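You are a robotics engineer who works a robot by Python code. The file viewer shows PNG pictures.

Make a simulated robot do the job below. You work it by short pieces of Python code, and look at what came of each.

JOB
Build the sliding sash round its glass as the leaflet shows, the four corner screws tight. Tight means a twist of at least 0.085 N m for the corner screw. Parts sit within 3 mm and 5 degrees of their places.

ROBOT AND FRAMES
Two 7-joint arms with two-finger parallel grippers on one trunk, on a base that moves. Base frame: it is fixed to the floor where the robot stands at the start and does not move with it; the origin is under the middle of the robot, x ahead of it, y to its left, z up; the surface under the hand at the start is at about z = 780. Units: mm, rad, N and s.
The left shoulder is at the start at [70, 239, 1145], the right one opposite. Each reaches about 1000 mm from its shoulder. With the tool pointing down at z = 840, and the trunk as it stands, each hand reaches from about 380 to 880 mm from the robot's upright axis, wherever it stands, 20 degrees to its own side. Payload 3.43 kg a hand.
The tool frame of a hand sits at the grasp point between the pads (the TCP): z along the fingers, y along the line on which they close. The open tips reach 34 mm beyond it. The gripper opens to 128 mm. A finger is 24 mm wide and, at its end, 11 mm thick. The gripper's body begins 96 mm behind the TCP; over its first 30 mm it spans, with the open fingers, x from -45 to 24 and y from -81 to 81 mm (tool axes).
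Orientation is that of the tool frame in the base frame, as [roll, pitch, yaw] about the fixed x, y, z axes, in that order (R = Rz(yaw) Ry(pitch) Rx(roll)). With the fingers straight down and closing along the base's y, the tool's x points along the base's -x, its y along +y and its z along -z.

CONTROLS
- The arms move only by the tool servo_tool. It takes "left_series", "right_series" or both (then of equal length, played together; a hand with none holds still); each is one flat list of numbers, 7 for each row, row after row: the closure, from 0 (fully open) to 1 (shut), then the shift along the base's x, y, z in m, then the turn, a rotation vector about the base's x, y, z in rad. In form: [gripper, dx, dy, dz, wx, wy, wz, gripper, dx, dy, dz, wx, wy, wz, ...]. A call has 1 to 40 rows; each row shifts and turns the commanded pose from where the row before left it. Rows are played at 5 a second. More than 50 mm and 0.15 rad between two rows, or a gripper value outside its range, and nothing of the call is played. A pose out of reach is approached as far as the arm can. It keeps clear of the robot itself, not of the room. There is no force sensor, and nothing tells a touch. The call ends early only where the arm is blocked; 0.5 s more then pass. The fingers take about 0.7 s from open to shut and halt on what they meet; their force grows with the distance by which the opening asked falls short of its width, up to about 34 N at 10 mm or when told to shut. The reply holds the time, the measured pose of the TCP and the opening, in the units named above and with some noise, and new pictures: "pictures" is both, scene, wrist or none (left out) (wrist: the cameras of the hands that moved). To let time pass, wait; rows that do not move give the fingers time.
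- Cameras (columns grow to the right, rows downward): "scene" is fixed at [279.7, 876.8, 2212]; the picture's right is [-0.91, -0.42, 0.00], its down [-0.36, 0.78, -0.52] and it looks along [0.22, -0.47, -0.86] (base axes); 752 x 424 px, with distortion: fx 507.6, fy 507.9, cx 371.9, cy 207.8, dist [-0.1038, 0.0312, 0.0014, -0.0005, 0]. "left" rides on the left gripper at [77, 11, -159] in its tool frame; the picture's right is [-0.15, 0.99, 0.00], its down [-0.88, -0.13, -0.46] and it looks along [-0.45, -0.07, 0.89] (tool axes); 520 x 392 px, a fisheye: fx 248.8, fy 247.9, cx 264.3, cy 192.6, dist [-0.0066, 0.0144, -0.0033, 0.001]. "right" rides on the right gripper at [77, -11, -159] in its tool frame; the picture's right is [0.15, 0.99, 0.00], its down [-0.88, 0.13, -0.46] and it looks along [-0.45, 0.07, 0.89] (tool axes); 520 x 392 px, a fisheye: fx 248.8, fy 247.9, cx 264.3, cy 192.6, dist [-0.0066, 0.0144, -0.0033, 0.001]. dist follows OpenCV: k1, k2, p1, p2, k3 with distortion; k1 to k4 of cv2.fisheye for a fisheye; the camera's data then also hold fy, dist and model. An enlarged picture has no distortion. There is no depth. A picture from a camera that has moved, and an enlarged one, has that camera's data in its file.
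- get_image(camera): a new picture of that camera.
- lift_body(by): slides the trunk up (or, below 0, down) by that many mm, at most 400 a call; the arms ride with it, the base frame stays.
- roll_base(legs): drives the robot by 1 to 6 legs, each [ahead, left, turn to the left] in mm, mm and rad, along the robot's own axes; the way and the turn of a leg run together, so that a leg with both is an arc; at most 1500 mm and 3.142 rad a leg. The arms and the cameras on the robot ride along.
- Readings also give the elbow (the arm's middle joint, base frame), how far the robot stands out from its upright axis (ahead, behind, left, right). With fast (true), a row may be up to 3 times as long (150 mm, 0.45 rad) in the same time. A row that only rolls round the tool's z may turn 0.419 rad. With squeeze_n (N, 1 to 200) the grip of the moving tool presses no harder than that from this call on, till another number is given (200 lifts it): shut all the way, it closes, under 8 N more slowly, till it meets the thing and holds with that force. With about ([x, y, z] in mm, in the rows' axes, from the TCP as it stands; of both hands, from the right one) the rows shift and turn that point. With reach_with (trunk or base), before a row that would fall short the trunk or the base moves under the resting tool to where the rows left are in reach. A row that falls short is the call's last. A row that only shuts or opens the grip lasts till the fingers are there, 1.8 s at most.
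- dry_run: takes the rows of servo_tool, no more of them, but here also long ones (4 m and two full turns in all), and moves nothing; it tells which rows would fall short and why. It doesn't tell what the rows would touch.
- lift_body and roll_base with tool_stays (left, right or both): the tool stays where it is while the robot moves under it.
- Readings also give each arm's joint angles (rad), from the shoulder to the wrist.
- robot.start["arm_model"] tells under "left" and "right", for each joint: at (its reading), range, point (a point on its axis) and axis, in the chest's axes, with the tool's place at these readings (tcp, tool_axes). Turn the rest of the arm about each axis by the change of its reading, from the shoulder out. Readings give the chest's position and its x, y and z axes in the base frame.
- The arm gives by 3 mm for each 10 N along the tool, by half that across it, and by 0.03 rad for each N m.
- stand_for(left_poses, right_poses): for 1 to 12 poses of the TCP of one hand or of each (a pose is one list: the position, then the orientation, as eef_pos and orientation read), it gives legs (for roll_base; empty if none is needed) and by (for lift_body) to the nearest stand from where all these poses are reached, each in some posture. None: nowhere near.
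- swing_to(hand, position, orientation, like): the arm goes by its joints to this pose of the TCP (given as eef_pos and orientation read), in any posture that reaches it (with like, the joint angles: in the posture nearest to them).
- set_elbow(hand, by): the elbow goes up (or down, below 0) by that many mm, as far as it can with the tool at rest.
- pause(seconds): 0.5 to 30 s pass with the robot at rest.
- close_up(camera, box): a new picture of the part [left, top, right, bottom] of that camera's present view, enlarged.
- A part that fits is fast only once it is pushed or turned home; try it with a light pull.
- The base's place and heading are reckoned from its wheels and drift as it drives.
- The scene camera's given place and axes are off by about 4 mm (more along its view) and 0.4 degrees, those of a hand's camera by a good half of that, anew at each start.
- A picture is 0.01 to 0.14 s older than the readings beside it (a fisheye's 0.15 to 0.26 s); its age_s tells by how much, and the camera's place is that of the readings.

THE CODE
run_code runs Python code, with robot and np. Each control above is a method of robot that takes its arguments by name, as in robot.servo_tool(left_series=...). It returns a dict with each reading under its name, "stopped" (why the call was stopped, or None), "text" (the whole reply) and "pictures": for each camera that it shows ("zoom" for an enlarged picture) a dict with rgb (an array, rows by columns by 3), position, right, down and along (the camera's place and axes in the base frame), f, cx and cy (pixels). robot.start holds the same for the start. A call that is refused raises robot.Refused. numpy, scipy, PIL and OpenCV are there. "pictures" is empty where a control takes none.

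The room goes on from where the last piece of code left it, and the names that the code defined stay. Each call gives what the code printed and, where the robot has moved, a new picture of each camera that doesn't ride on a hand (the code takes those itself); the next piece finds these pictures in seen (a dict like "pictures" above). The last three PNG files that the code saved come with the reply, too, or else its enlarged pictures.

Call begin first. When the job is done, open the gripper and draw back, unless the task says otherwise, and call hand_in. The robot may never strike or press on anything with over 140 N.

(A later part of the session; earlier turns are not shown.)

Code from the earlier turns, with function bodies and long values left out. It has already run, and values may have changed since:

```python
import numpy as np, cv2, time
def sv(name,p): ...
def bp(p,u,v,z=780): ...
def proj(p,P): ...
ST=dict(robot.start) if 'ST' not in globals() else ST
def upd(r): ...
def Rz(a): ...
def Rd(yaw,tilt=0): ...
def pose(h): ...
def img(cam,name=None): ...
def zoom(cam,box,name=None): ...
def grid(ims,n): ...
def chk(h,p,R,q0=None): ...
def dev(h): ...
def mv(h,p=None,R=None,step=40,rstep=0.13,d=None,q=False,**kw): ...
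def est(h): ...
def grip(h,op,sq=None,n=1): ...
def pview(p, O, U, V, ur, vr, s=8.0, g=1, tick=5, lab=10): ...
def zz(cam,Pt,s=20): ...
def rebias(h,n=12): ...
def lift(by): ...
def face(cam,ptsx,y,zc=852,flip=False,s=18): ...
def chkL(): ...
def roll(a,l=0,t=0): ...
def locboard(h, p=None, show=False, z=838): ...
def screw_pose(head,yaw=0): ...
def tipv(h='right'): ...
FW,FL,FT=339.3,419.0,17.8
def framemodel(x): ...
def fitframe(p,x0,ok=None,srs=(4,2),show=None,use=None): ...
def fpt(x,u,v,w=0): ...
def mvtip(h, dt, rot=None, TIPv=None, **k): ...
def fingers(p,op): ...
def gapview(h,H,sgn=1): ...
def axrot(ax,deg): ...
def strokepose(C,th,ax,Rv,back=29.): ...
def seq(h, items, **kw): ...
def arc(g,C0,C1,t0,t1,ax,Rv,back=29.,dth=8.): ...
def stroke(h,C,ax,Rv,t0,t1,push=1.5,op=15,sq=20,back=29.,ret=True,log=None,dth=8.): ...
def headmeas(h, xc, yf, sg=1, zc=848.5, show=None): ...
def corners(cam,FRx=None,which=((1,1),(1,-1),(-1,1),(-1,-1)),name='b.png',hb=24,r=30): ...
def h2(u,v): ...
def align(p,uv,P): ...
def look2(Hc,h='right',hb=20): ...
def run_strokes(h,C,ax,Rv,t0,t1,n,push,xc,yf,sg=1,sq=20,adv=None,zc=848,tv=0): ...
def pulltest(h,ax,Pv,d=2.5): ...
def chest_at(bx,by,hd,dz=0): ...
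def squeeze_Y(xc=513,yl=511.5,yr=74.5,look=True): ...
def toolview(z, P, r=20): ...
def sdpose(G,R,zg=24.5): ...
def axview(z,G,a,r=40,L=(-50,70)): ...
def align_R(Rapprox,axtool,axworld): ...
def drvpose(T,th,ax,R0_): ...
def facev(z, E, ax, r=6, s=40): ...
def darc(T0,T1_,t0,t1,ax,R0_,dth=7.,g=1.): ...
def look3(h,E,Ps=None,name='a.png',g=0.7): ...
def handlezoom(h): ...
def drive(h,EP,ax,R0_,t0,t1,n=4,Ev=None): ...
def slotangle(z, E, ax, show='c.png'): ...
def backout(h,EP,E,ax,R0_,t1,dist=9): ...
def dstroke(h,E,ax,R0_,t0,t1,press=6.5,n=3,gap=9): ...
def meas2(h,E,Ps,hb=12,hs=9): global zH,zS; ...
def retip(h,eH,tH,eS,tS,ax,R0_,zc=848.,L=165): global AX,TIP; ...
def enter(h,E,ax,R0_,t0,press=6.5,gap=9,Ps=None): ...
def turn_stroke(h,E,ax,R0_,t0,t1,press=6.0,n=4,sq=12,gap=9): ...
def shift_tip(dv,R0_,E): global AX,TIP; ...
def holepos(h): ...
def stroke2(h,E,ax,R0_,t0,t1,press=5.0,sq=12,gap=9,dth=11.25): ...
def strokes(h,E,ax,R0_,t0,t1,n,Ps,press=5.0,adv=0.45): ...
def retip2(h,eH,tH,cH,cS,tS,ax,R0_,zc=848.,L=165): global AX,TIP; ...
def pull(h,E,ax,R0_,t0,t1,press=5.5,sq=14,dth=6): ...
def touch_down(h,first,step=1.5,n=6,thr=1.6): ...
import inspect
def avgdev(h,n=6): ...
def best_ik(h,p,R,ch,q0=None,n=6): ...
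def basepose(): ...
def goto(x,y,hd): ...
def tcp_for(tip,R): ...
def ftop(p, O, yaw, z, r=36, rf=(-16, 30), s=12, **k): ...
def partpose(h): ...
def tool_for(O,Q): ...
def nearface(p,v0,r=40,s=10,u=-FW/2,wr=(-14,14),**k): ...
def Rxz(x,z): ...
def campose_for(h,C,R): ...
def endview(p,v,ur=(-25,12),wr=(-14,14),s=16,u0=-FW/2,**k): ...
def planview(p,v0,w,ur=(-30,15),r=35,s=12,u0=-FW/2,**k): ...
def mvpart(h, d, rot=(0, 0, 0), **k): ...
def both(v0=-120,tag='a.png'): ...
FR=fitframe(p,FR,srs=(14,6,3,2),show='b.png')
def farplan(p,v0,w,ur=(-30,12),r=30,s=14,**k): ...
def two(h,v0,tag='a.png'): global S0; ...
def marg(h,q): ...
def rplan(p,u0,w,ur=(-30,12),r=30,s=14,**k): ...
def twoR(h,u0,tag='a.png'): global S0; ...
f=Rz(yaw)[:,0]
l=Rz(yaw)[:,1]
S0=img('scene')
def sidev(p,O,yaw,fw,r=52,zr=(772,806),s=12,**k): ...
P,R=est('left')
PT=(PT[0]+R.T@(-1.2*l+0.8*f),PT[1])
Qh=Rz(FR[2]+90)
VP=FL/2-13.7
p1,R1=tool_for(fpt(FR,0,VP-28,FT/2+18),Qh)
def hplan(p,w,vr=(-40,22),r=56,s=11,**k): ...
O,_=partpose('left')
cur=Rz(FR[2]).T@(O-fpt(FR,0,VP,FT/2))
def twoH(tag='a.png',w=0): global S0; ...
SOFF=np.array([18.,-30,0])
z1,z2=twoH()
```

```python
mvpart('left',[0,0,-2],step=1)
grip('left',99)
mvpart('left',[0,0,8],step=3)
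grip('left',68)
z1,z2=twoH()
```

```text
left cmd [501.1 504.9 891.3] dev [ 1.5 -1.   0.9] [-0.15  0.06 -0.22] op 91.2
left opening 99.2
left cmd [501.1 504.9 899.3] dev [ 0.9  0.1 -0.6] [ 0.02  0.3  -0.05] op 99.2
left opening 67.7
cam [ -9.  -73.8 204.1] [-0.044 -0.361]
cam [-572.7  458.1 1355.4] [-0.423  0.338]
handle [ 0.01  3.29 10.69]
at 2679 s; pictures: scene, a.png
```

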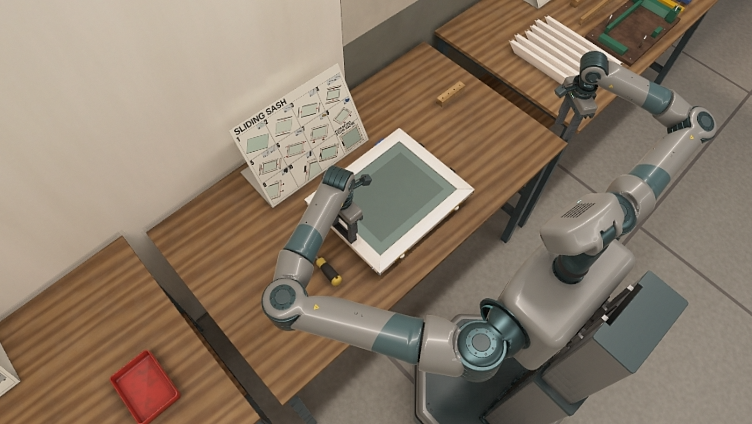

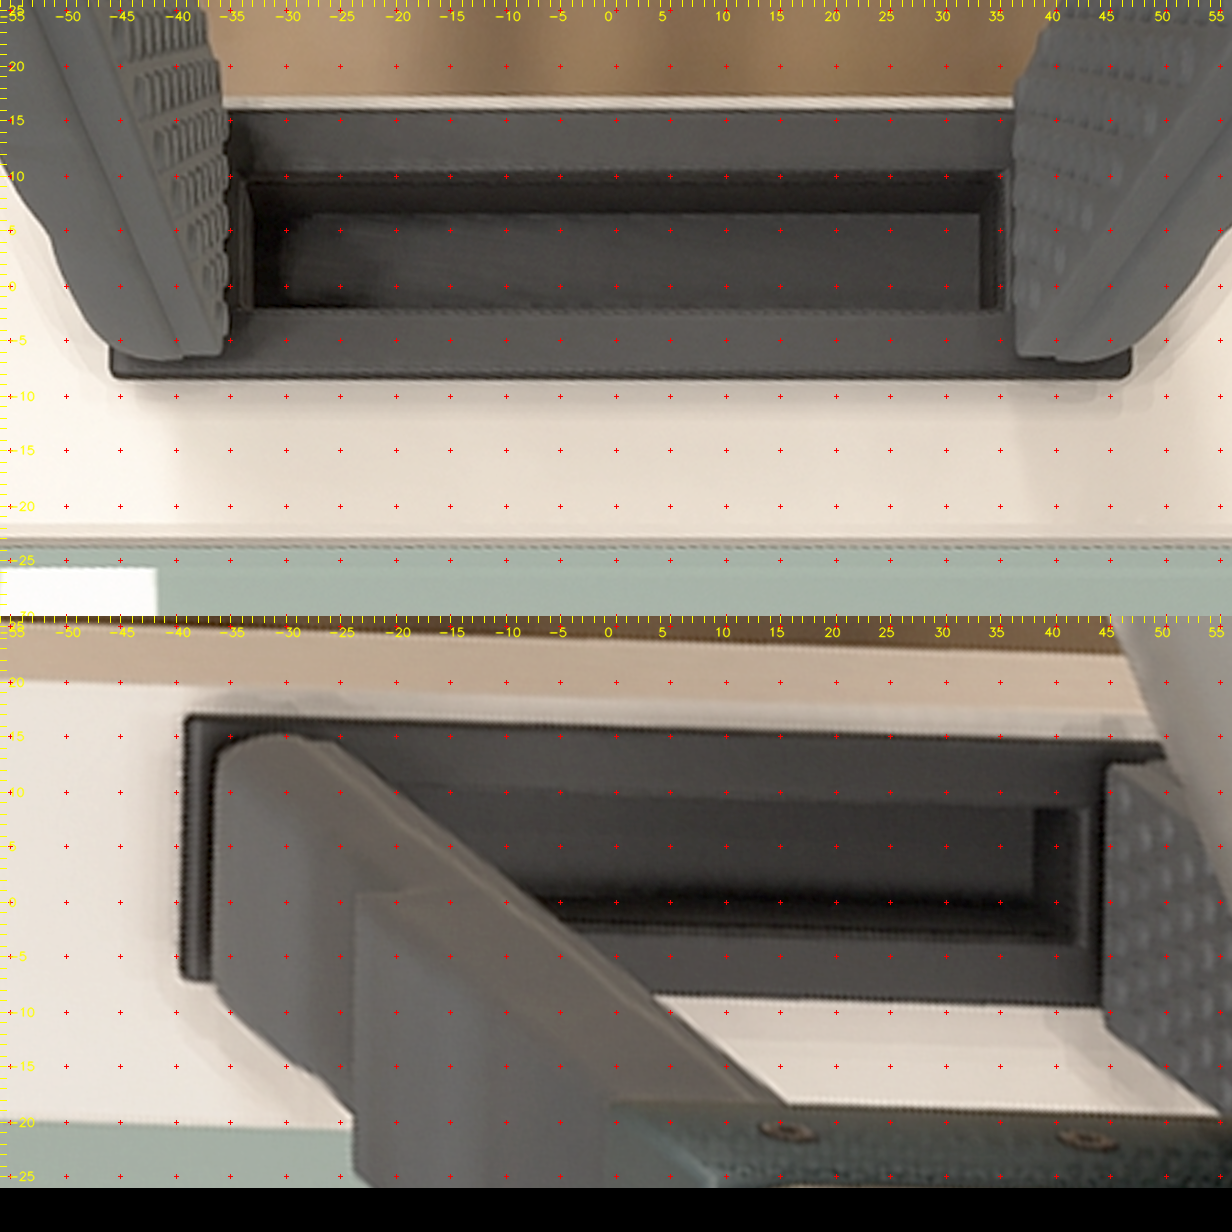

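```python
mvpart('left',[0,0,-4],step=2)
for i in range(6):
    mvpart('left',[0,0,-1.5],step=1)
    if dev('left')[0][2]>6: break
z1,z2=twoH()
```

```text
left cmd [501.1 504.9 895.3] dev [0.3 0.3 0.5] [ 0.08  0.36 -0.23] op 67.7
left cmd [501.1 504.9 893.8] dev [0.2 0.4 1.8] [ 0.08  0.25 -0.23] op 67.8
left cmd [501.1 504.9 892.3] dev [0.3 0.6 3.4] [ 0.19  0.25 -0.23] op 67.8
left cmd [501.1 504.9 890.8] dev [0.3 0.6 4.8] [ 0.19  0.25 -0.23] op 67.8
left cmd [501.1 504.9 889.3] dev [0.3 0.6 6.3] [ 0.19  0.25 -0.23] op 67.8
cam [ -9.2 -73.8 200.3] [-0.046 -0.369]
cam [-572.7  458.1 1355.4] [-0.423  0.338]
handle [-0.05  3.71  7.05]
at 2683 s; pictures: scene, a.png
```

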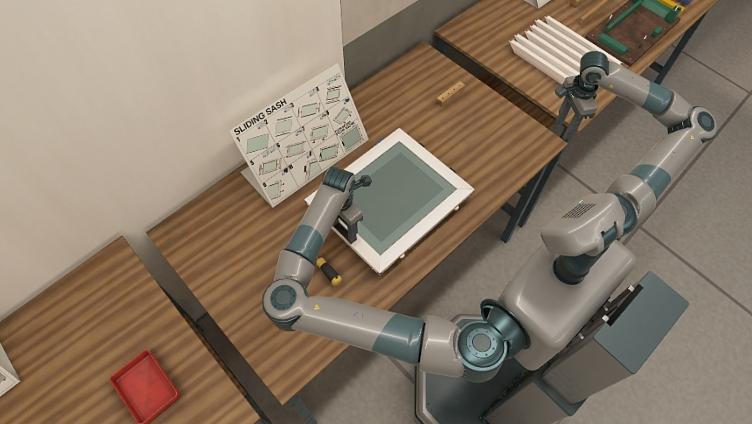

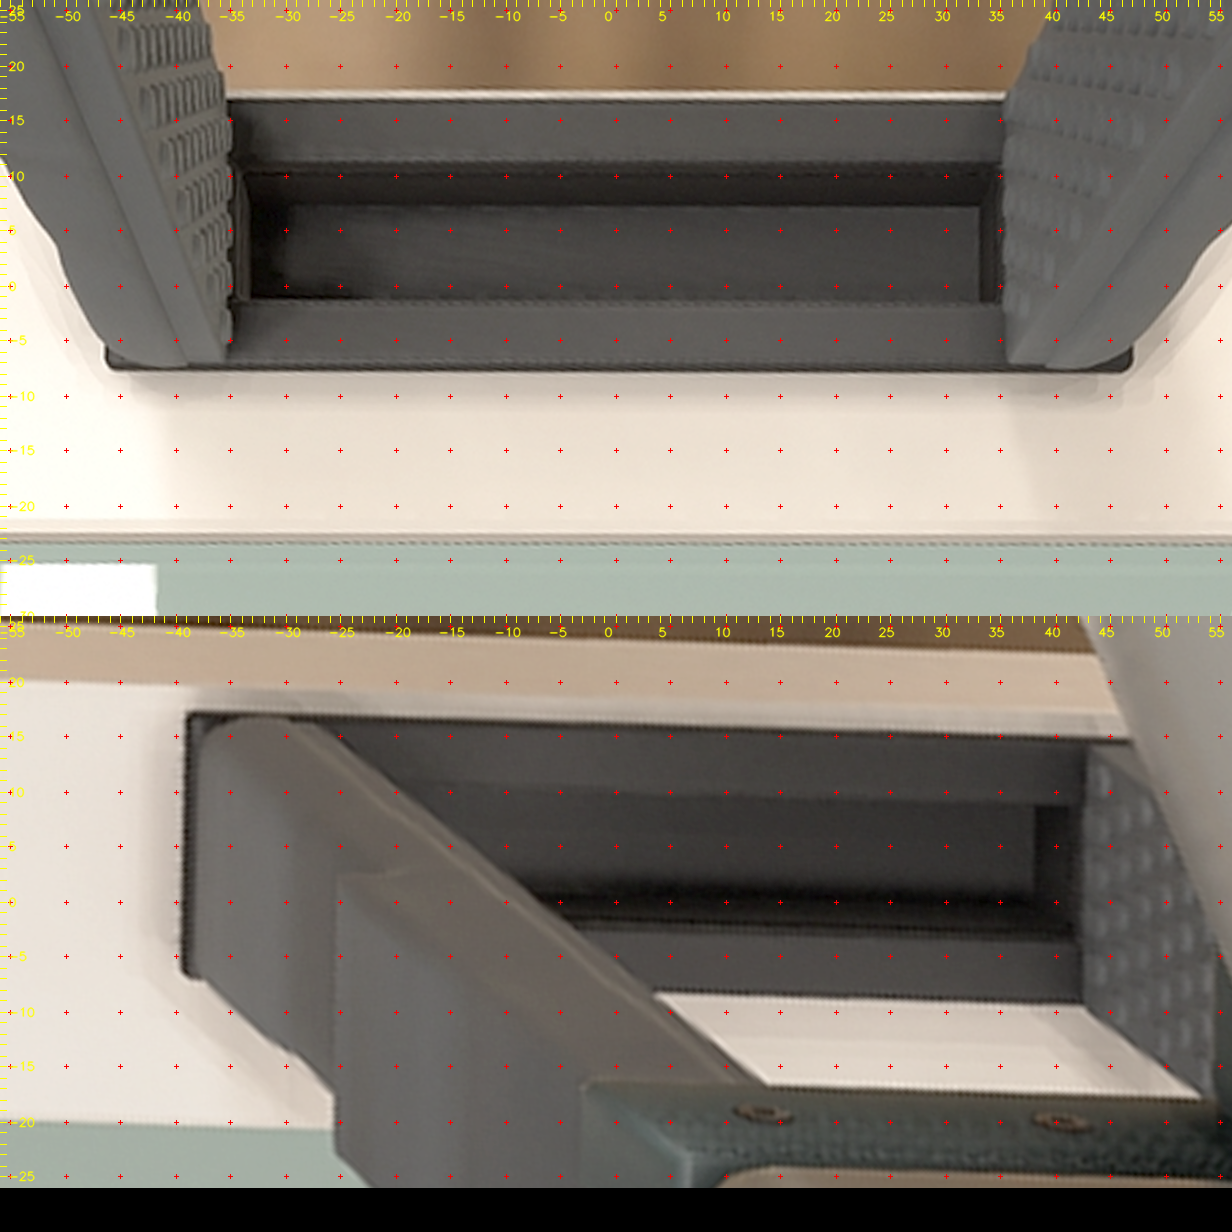

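```python
def zread(n=4):
    o=[]
    for i in range(n):
        mvpart('left',[0,0,0.3*(-1)**i],q=True); o.append(pose('left')[0][2])
    return np.round(o,1)
mvpart('left',[0,0,3],step=1.5); print('on plate',zread(6))
mvpart('left',[0,0,7],step=3); grip('left',100)
mvpart('left',[0,0,-10],step=2); print('on stile',zread(6))
z1,z2=twoH()
```

```text
left cmd [501.1 504.9 892.3] dev [0.3 0.6 3.3] [ 0.19  0.25 -0.23] op 67.8
on plate [895.6 895.6 895.6 895.6 895.6 895.6]
left cmd [501.1 504.9 899.3] dev [ 1.6 -0.5 -1.9] [ 0.14  0.25 -0.23] op 67.7
left opening 100.0
left cmd [501.1 504.9 889.3] dev [0.8 0.3 2.2] [ 0.25  0.18 -0.23] op 99.4
on stile [891.5 891.5 891.5 891.5 891.5 891.5]
cam [ -9.2 -74.2 195.4] [-0.047 -0.38 ]
cam [-572.7  458.1 1355.4] [-0.423  0.338]
handle [0.25 3.29 2.12]
at 2691 s; pictures: scene, a.png
```

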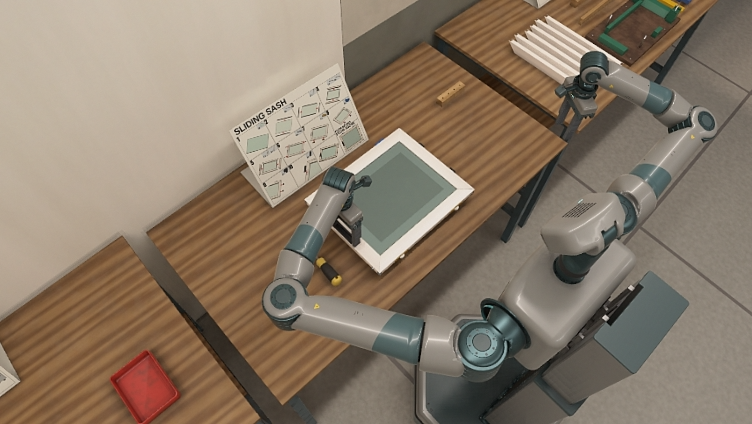

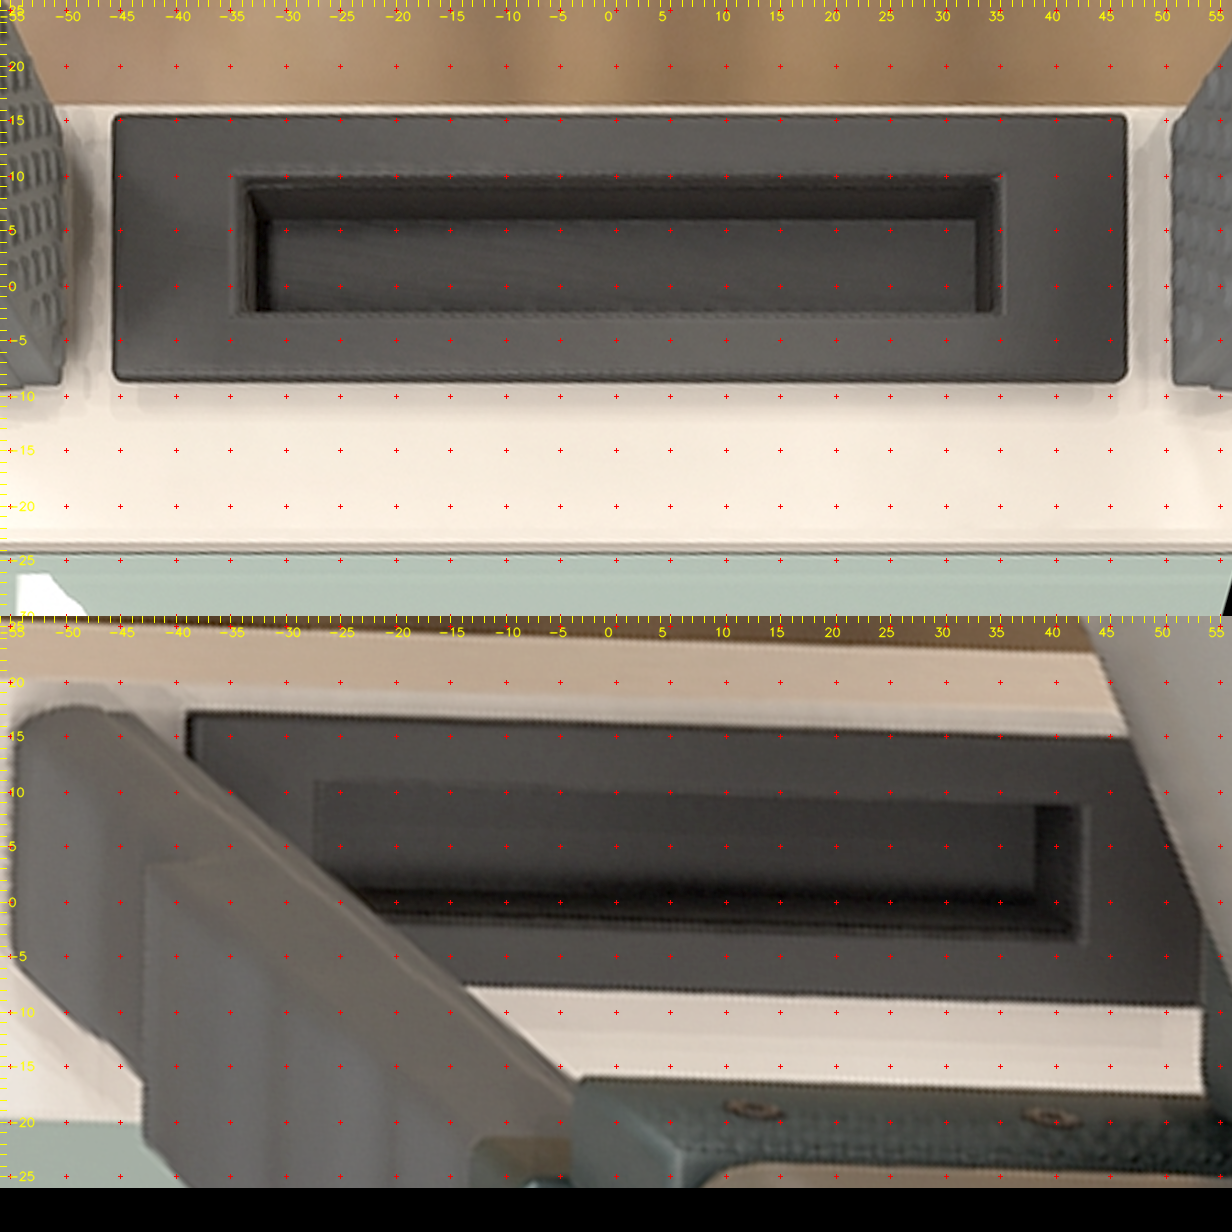

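```python
mvpart('left',[0,0,2.3],step=1)
grip('left',0,sq=6); upd(robot.pause(seconds=0.7)); print(ST['left_opening'],pose('left')[0])
for i in range(4): mvpart('left',[0,0,1.0],step=1)
z1,z2=twoH()
```

```text
left cmd [501.1 504.9 891.6] dev [ 0.8  0.2 -0.1] [ 0.25  0.18 -0.23] op 99.5
left opening 91.6
91.6 [502.118 505.651 891.5  ]
left cmd [501.1 504.9 892.6] dev [ 1.1  0.8 -1.1] [ 0.25  0.18 -0.11] op 91.6
left cmd [501.1 504.9 893.6] dev [ 1.1  0.8 -2.1] [ 0.25  0.18 -0.11] op 91.6
left cmd [501.1 504.9 894.6] dev [ 1.   0.6 -3.1] [ 0.25  0.18 -0.11] op 91.6
left cmd [501.1 504.9 895.6] dev [ 1.   0.6 -4. ] [ 0.25  0.18 -0.11] op 91.6
cam [ -8.5 -73.9 196.2] [-0.043 -0.377]
cam [-572.7  458.1 1355.4] [-0.423  0.338]
handle [0.71 3.8  3.05]
at 2695 s; pictures: scene, a.png
```

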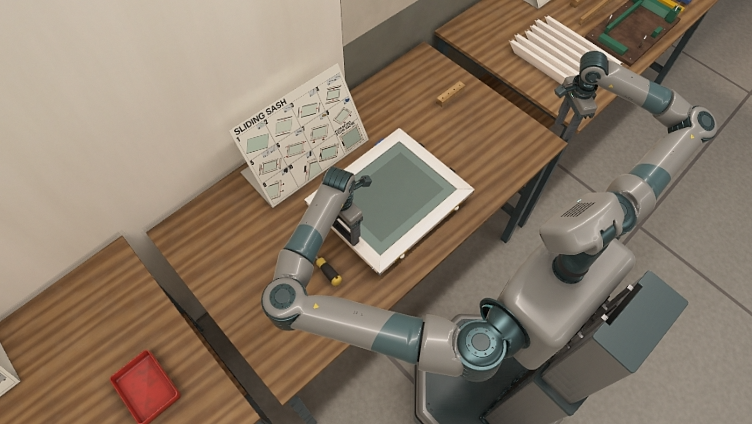

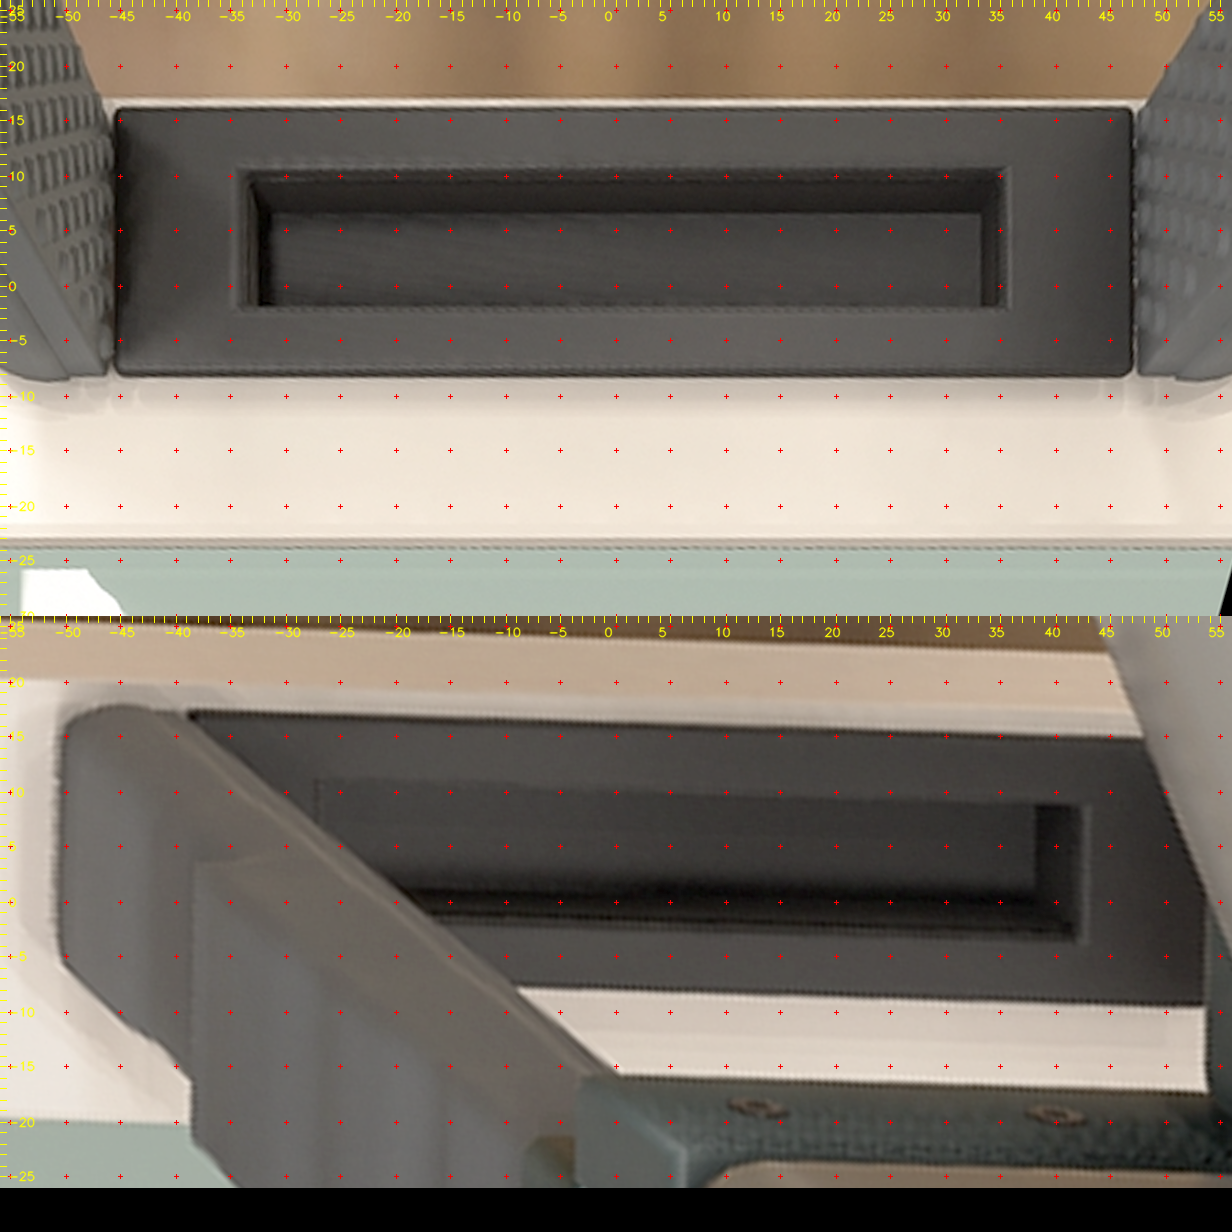

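```python
mvpart('left',[0,0,1.2],step=1)
z1,z2=twoH()
mvpart('left',[0,0,-3.8],step=1)
grip('left',102,sq=20)
mvpart('left',[0,0,8],step=3); grip('left',68)
mvpart('left',[0,0,-11],step=2); mvpart('left',[0,0,20],step=5)
mv('left',d=[0,0,80])
```

```text
left cmd [501.1 504.9 896.8] dev [-0.3 -0.6 -1. ] [ 0.2   0.12 -0.17] op 75.4
cam [-10.  -74.6 200.9] [-0.05  -0.371]
cam [-572.7  458.1 1355.4] [-0.423  0.338]
handle [-0.46  2.73  7.63]
left cmd [501.1 504.9 893. ] dev [1.1 0.  2.8] [ 0.02  0.18 -0.11] op 12.5
left opening 102.0
left cmd [501.1 504.9 901. ] dev [-0.1  0.2  0.2] [ 0.03  0.06 -0.11] op 102.0
left opening 68.1
left cmd [501.1 504.9 890. ] dev [ 0.7 -0.   4.5] [ 0.25  0.13 -0.05] op 68.1
left cmd [501.1 504.9 910. ] dev [ 0.8 -1.5 -1.5] [ 0.25  0.25 -0.05] op 68.1
left cmd [501.1 504.9 990. ] dev [ 3.  -0.1 -0.4] [ 0.14  0.25 -0.05] op 68.1
at 2708 s; pictures: scene, a.png
```

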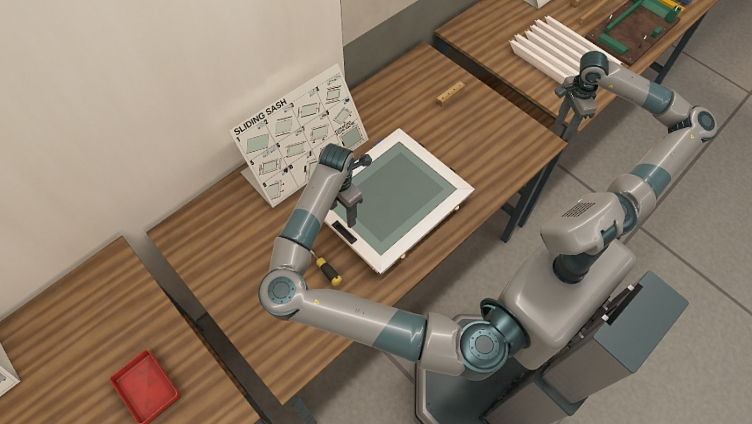

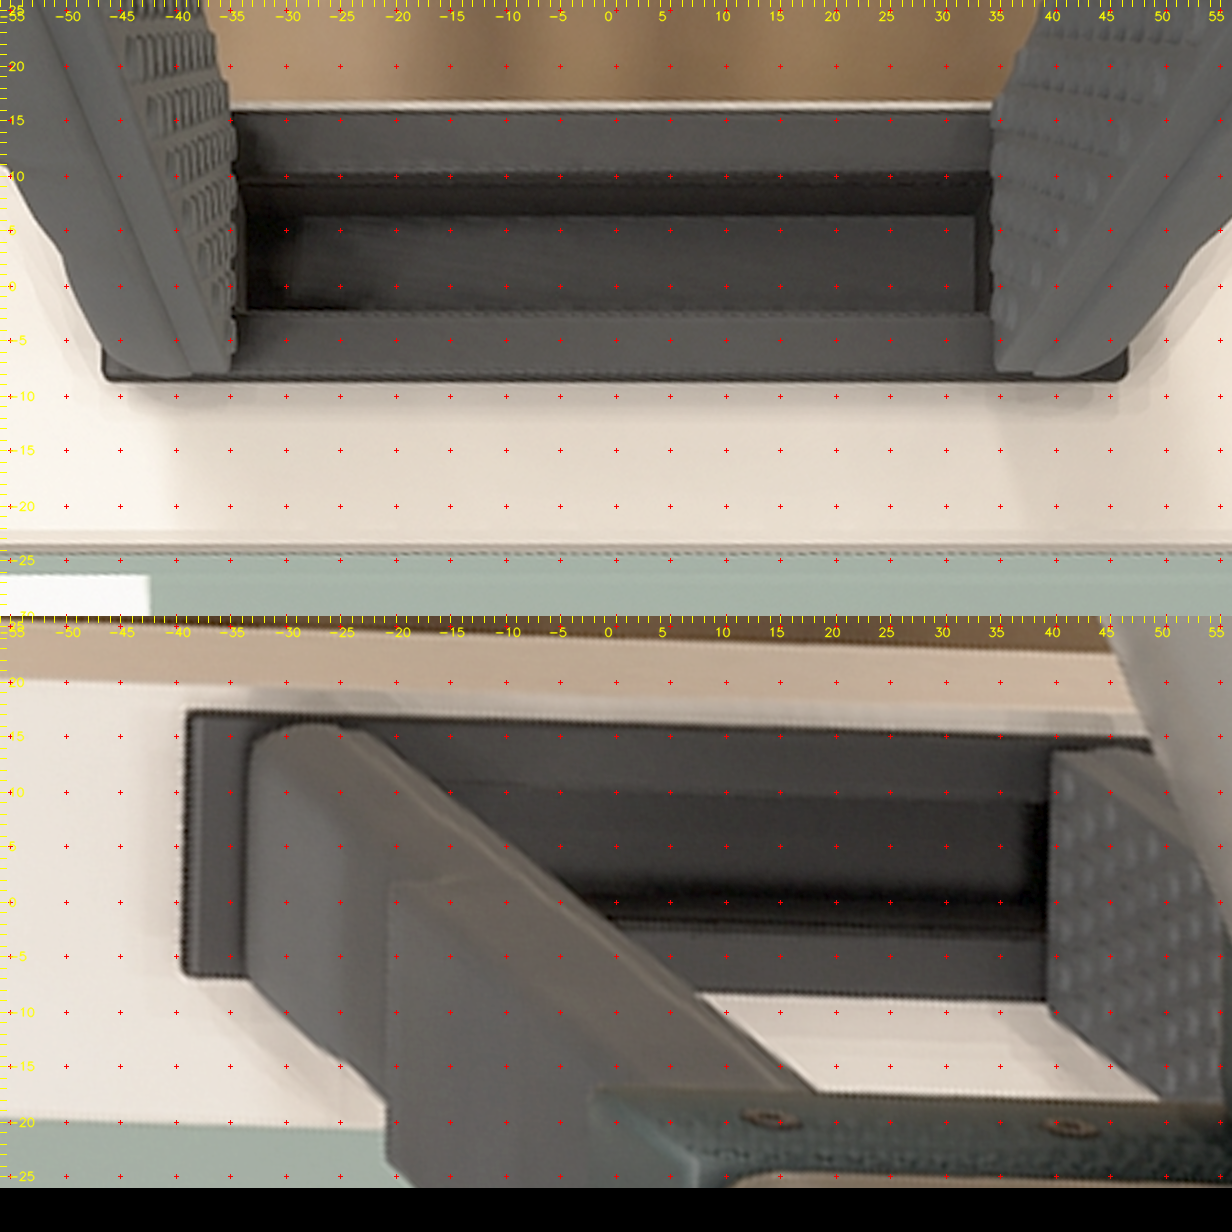

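```python
grip('left',128)
mv('left',[545,310,1090],Rd(0,0))
robot.pause(seconds=0.5); rebias('left')
p=img('left'); FR=fitframe(p,FR,srs=(10,5,3,2),show='a.png')
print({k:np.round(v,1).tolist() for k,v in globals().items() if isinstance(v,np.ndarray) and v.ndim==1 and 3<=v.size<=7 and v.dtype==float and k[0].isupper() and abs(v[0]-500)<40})
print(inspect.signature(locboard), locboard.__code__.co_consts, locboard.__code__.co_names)
Q=Rz(FR[2]); sv('b.png',pview(p,fpt(FR,0,0,-2.5),Q[:,1],Q[:,0],(230,-230),(-190,190),2.4,tick=10,lab=20))
```

```text
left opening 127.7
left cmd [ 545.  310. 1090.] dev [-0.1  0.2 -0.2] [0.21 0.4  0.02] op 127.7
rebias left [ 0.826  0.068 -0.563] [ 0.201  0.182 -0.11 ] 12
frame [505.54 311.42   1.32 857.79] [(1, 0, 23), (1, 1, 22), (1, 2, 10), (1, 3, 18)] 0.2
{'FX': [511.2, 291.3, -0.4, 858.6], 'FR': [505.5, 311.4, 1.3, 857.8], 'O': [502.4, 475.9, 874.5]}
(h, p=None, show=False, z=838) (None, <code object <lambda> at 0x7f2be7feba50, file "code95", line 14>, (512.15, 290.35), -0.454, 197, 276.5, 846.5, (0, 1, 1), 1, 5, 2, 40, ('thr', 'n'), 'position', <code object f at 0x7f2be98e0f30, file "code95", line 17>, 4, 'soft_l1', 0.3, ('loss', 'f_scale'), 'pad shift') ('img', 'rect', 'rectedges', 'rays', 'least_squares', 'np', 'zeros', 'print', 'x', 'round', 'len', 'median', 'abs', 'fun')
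at 2713 s; pictures: scene, a.png, b.png
```

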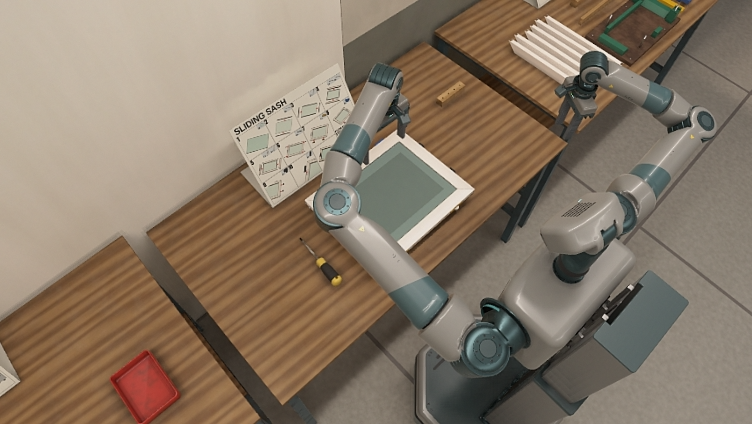

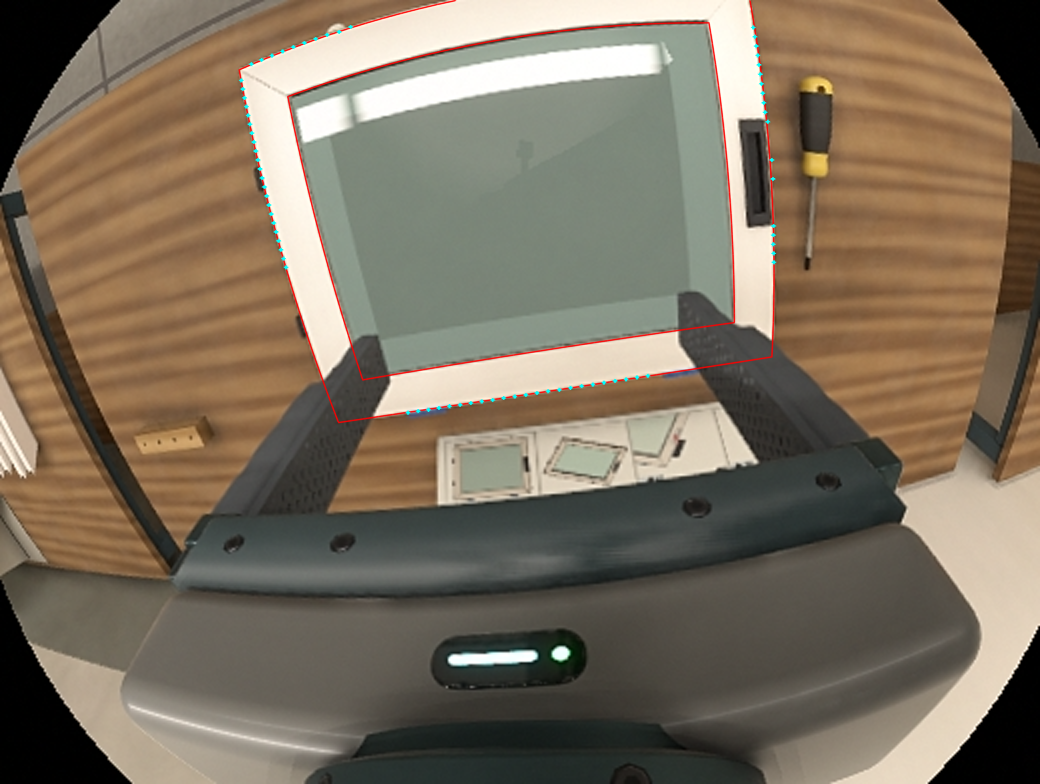

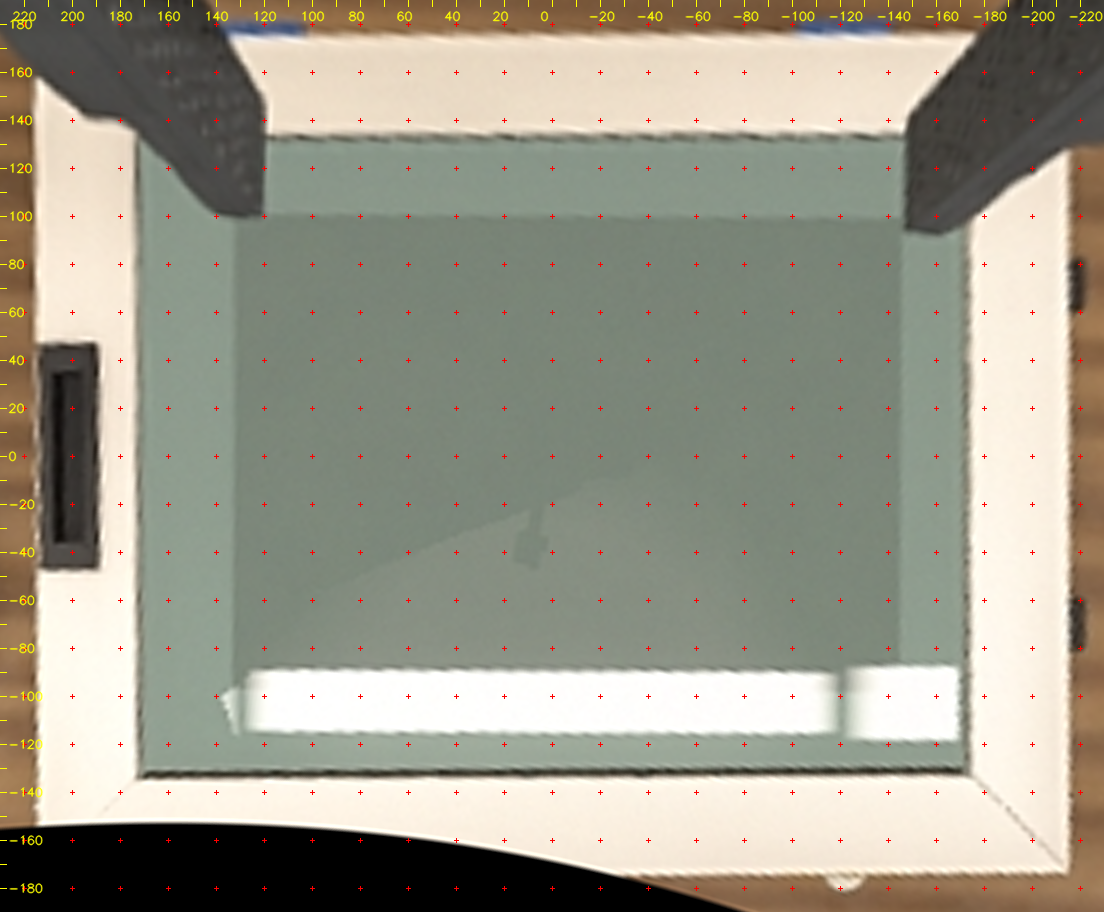

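```python
grip('left',0,sq=20)
Rp=Rd(FR[2],0)
P0=fpt(FR,3,FL/2+11+10,0); P0[2]=960; mv('left',P0,Rp)
P0[2]=879; mv('left',P0,Rp,step=15)
robot.pause(seconds=0.5)
def leftgap():
    global S0
    S0=img('scene'); return zoom('scene',[360,250,396,278])
za=leftgap()
Q=Rz(FR[2])
mv('left',d=Q@[0,-8,0],step=3)
for i in range(5): mv('left',d=Q@[0,-2,0],step=1)
robot.pause(seconds=0.5); zb=leftgap()
mv('left',d=Q@[0,10,0],step=4); mv('left',d=[0,0,100])
mv('left',[560,310,1100],Rd(0,0)); grip('left',128)
robot.pause(seconds=0.5); rebias('left')
p=img('left'); FR=fitframe(p,FR,srs=(10,5,3,2))
Q=Rz(FR[2]); sv('a.png',grid([za,zb],2)); sv('b.png',pview(p,fpt(FR,0,0,-2.5),Q[:,1],Q[:,0],(230,-230),(-190,190),2.4,tick=10,lab=20))
```

```text
left opening 0.2
left cmd [503.2 541.9 960. ] dev [ 1.4 -0.1  0.2] [-0.04  0.23 -0.15] op 0.2
left cmd [503.2 541.9 879. ] dev [-0.2  1.3 -0.6] [-0.04  0.29 -0.15] op 0.2
left cmd [503.4 533.9 879. ] dev [-0.3  0.2  0.4] [ 0.03  0.29 -0.15] op 0.2
left cmd [503.4 531.9 879. ] dev [-0.2  0.2 -0.4] [-0.04  0.29 -0.15] op 0.2
left cmd [503.5 529.9 879. ] dev [0.6 0.6 1.1] [ 0.03  0.29 -0.15] op 0.2
left cmd [503.5 527.9 879. ] dev [0.4 2.3 1.1] [0.03 0.   0.13] op 0.2
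left cmd [503.6 525.9 879. ] dev [0.3 4.2 1.1] [ 0.04 -0.06  0.13] op 0.2
left cmd [503.6 523.9 879. ] dev [ 0.2  6.6 -0.1] [ 0.32 -0.11  0.25] op 0.2
left cmd [503.4 533.9 879. ] dev [-0.7  0.2  0.6] [-0.2  -0.18 -0.04] op 0.2
left cmd [503.4 533.9 979. ] dev [-0.5 -0.4 -0.3] [-0.2  -0.18 -0.04] op 0.2
left cmd [ 560.  310. 1100.] dev [-0.4 -0.4 -0.1] [-0.09  0.11 -0.09] op 0.2
left opening 127.8
rebias left [0.036 0.213 0.15 ] [-0.04   0.058 -0.092] 12
frame [506.16 310.2    1.45 857.17] [(1, 0, 24), (1, 1, 24), (1, 2, 7), (1, 3, 19)] 0.14
at 2733 s; pictures: scene, a.png, b.png
```

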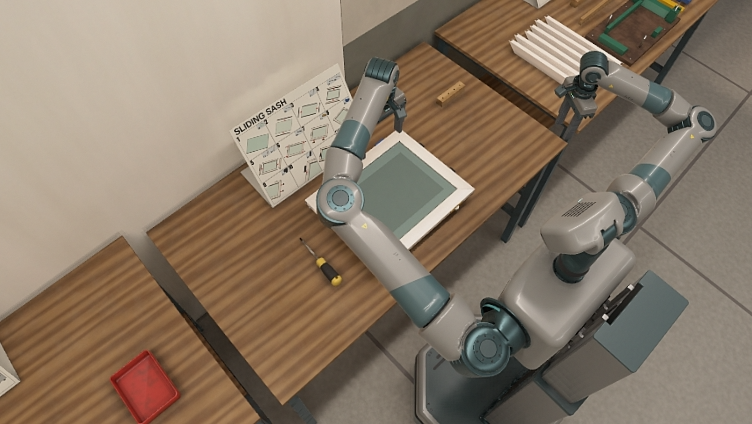

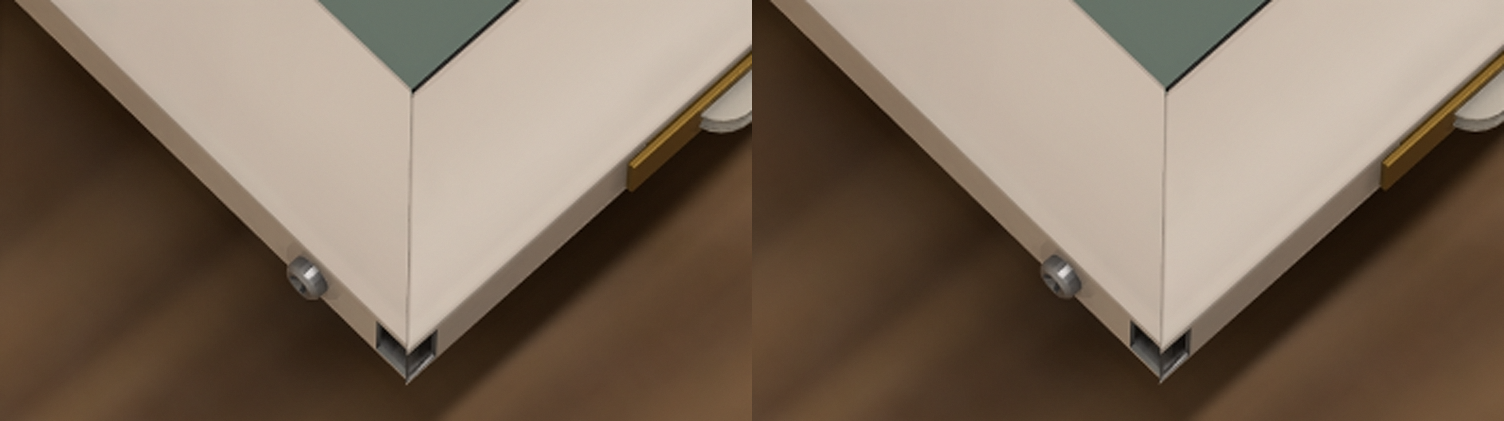

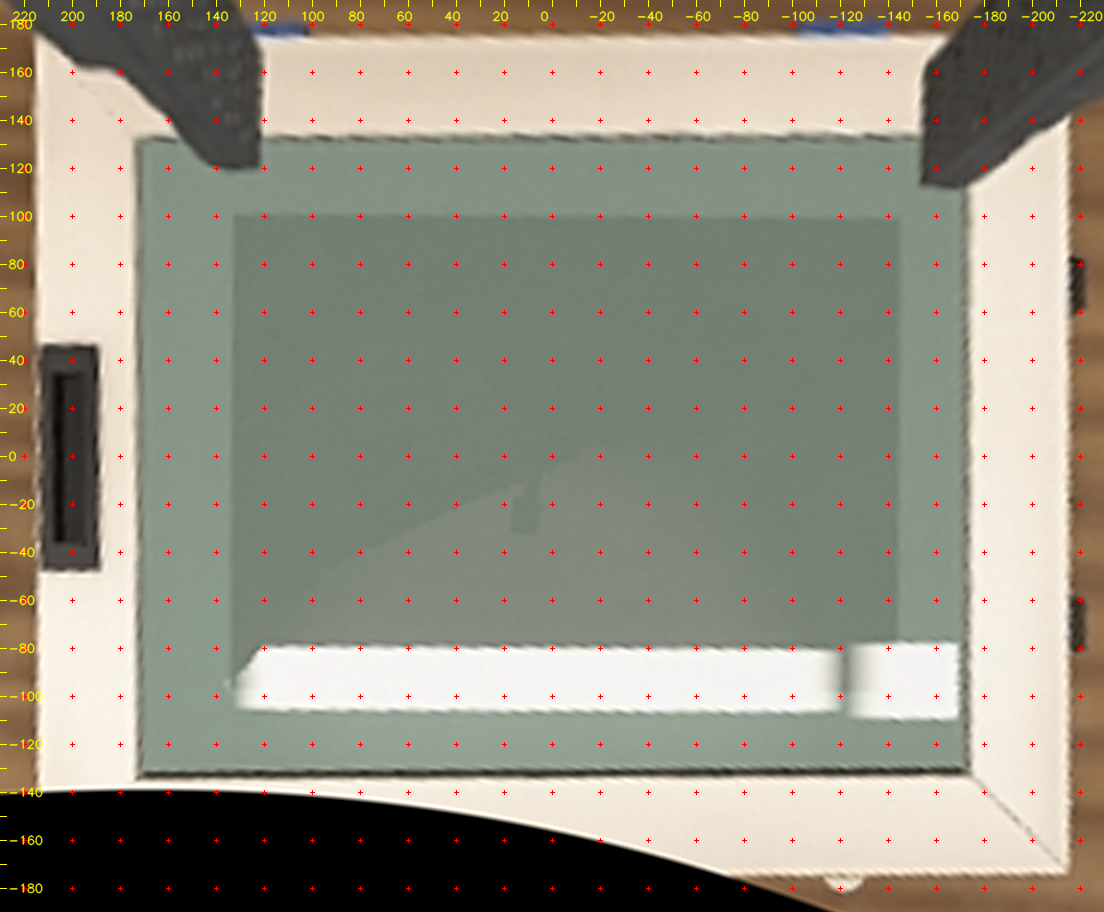

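```python
grip('left',0,sq=20)
Rp=Rd(FR[2],0); Q=Rz(FR[2])
P0=fpt(FR,3,FL/2+11+8,0); P0[2]=960; mv('left',P0,Rp)
P0[2]=880; mv('left',P0,Rp,step=15)
robot.pause(seconds=0.5)
za=leftgap(); ga=cv2.cvtColor(za['rgb'],cv2.COLOR_RGB2GRAY).astype(np.float32)
def moved():
    zb=leftgap(); gb=cv2.cvtColor(zb['rgb'],cv2.COLOR_RGB2GRAY).astype(np.float32)
    t=ga[245:390,275:450]; r=cv2.matchTemplate(gb,t,cv2.TM_CCOEFF_NORMED); _,m,_,lo=cv2.minMaxLoc(r)
    d=bp(zb,lo[0]+130,lo[1]+100,855)-bp(za,405,345,855); return d.round(1),round(m,2)
mv('left',d=Q@[0,-11,0],step=3)
for i in range(9):
    mv('left',d=Q@[0,-1.5,0],step=1); robot.pause(seconds=0.5); d,m=moved(); print('   moved',d,m)
    if d[1]<-5.0 or dev('left')[0][1]>9: break
sv('a.png',grid([za,leftgap()],2))
```

```text
left opening 0.8
left cmd [503.4 538.7 960. ] dev [-0.  -0.8 -0.8] [-0.37 -0.18  0.01] op 0.8
left cmd [503.4 538.7 880. ] dev [ 0.6 -1.4  0.5] [-0.26 -0.06  0.01] op 0.8
left cmd [503.7 527.7 880. ] dev [-0.   2.4  0.6] [-0.02 -0.    0.12] op 0.0
left cmd [503.7 526.2 880. ] dev [-0.1  3.6  0.6] [0.09 0.   0.12] op 0.0
   moved [0. 0. 0.] 1.0
left cmd [503.7 524.7 880. ] dev [0.1 5.3 0.4] [ 0.44 -0.05  0.24] op 0.0
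   moved [-0.1 -0.1  0. ] 1.0
left cmd [503.8 523.2 880. ] dev [-0.1  4.9 -0.1] [ 0.44 -0.05  0.24] op 0.0
   moved [ 0.  -3.1  0. ] 1.0
left cmd [503.8 521.7 880. ] dev [-0.6  5.4  0.8] [ 0.44 -0.05  0.24] op 0.0
   moved [ 0.  -3.1  0. ] 1.0
left cmd [503.9 520.2 880. ] dev [ 0.3  2.4 -0.3] [ 0.44 -0.05  0.24] op 0.0
   moved [ 0.  -5.3  0. ] 1.0
at 2749 s; pictures: scene, a.png
```

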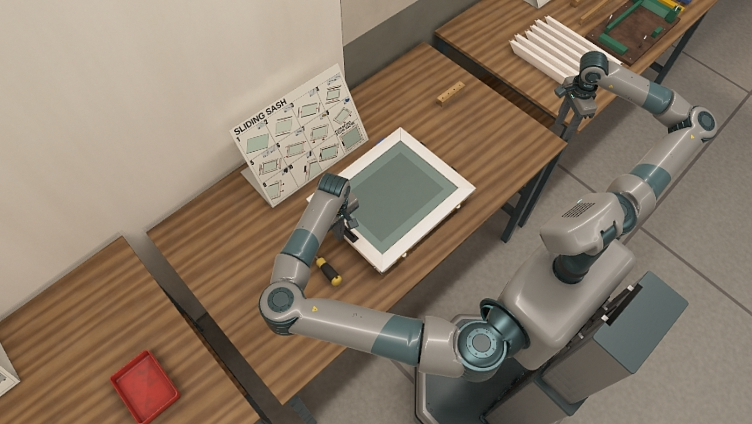

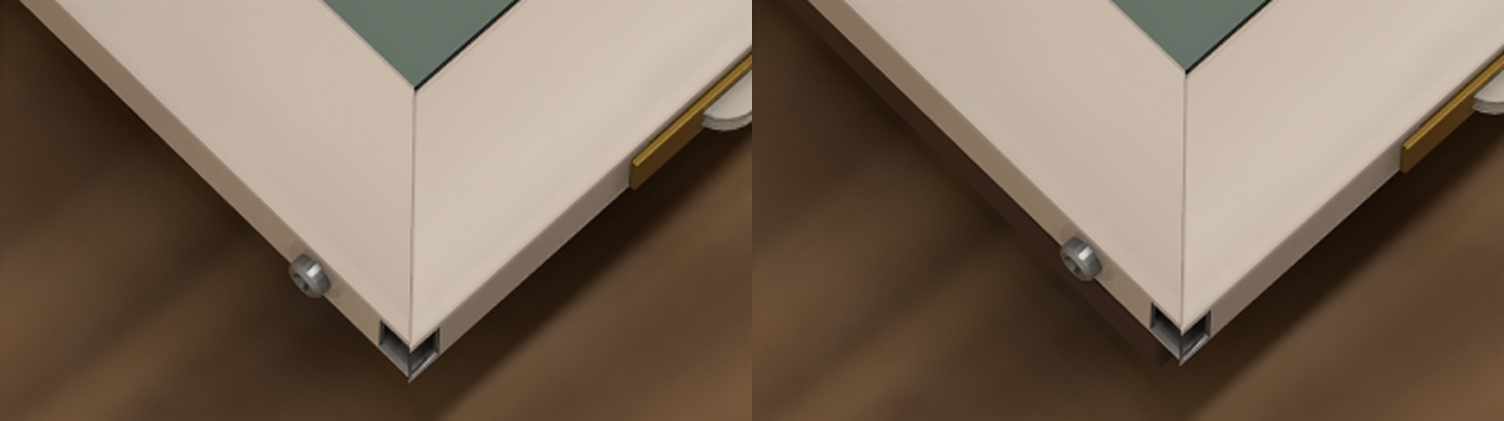

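```python
mv('left',d=Q@[0,12,0],step=4); mv('left',d=[0,0,100])
mv('left',[560,305,1100],Rd(0,0)); grip('left',128)
robot.pause(seconds=0.5); rebias('left')
p=img('left'); FR=fitframe(p,FR,srs=(10,5,3,2))
Q=Rz(FR[2]); sv('a.png',pview(p,fpt(FR,0,0,-2.5),Q[:,1],Q[:,0],(230,-230),(-190,190),2.4,tick=10,lab=20))
mv('left',[505,400,1020],Rd(90,0))
chk('left',np.array([505,410,910.]),Rd(90,58))
mv('left',[505,410,980],Rd(90,58)); mv('left',[505,410,910],Rd(90,58),step=15)
robot.pause(seconds=0.5); rebias('left')
z1=zz('left',fpt(FR,0,VP,FT/2),48)
sv('b.png',pview(z1,fpt(FR,0,VP-11.75,FT/2),Q[:,0],[0,0,1],(-55,55),(-14,14),12,tick=1,lab=5,g=0.7)); print(z1['position'])
```

```text
left cmd [503.6 532.2 880. ] dev [ 0.2 -1.5  0.3] [-0.32 -0.01 -0.05] op 0.4
left cmd [503.6 532.2 980. ] dev [-1.3 -1.2 -0.3] [-0.26 -0.01 -0.05] op 0.4
left cmd [ 560.  305. 1100.] dev [-3.  -1.2  0.6] [0.21 0.17 0.08] op 0.4
left opening 128.1
rebias left [-0.06   1.592  0.45 ] [ 0.12  -0.045  0.101] 12
frame [507.84 306.33   1.38 858.1 ] [(1, 0, 23), (1, 1, 24), (1, 2, 7), (1, 3, 16)] 0.1
left cmd [ 505.  400. 1020.] dev [-0.9 -2.7 -1.1] [ 0.29 -0.03  0.1 ] op 128.1
[ 1.759 -0.151 -2.213  1.285 -1.441  1.977 -0.297] err 0.0 elbow [ 384.  477. 1204.] wrist [ 505.  210. 1035.]
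left cmd [505. 410. 980.] dev [-0.6 -2.8 -0.8] [ 0.27 -0.02 -0.33] op 128.1
left cmd [505. 410. 910.] dev [-1.6 -2.8 -0.5] [ 0.38  0.02 -0.38] op 128.1
rebias left [-0.942 -2.81  -0.8  ] [ 0.287 -0.019 -0.327] 3
[493.887 229.717 928.396]
at 2762 s; pictures: scene, a.png, b.png
```

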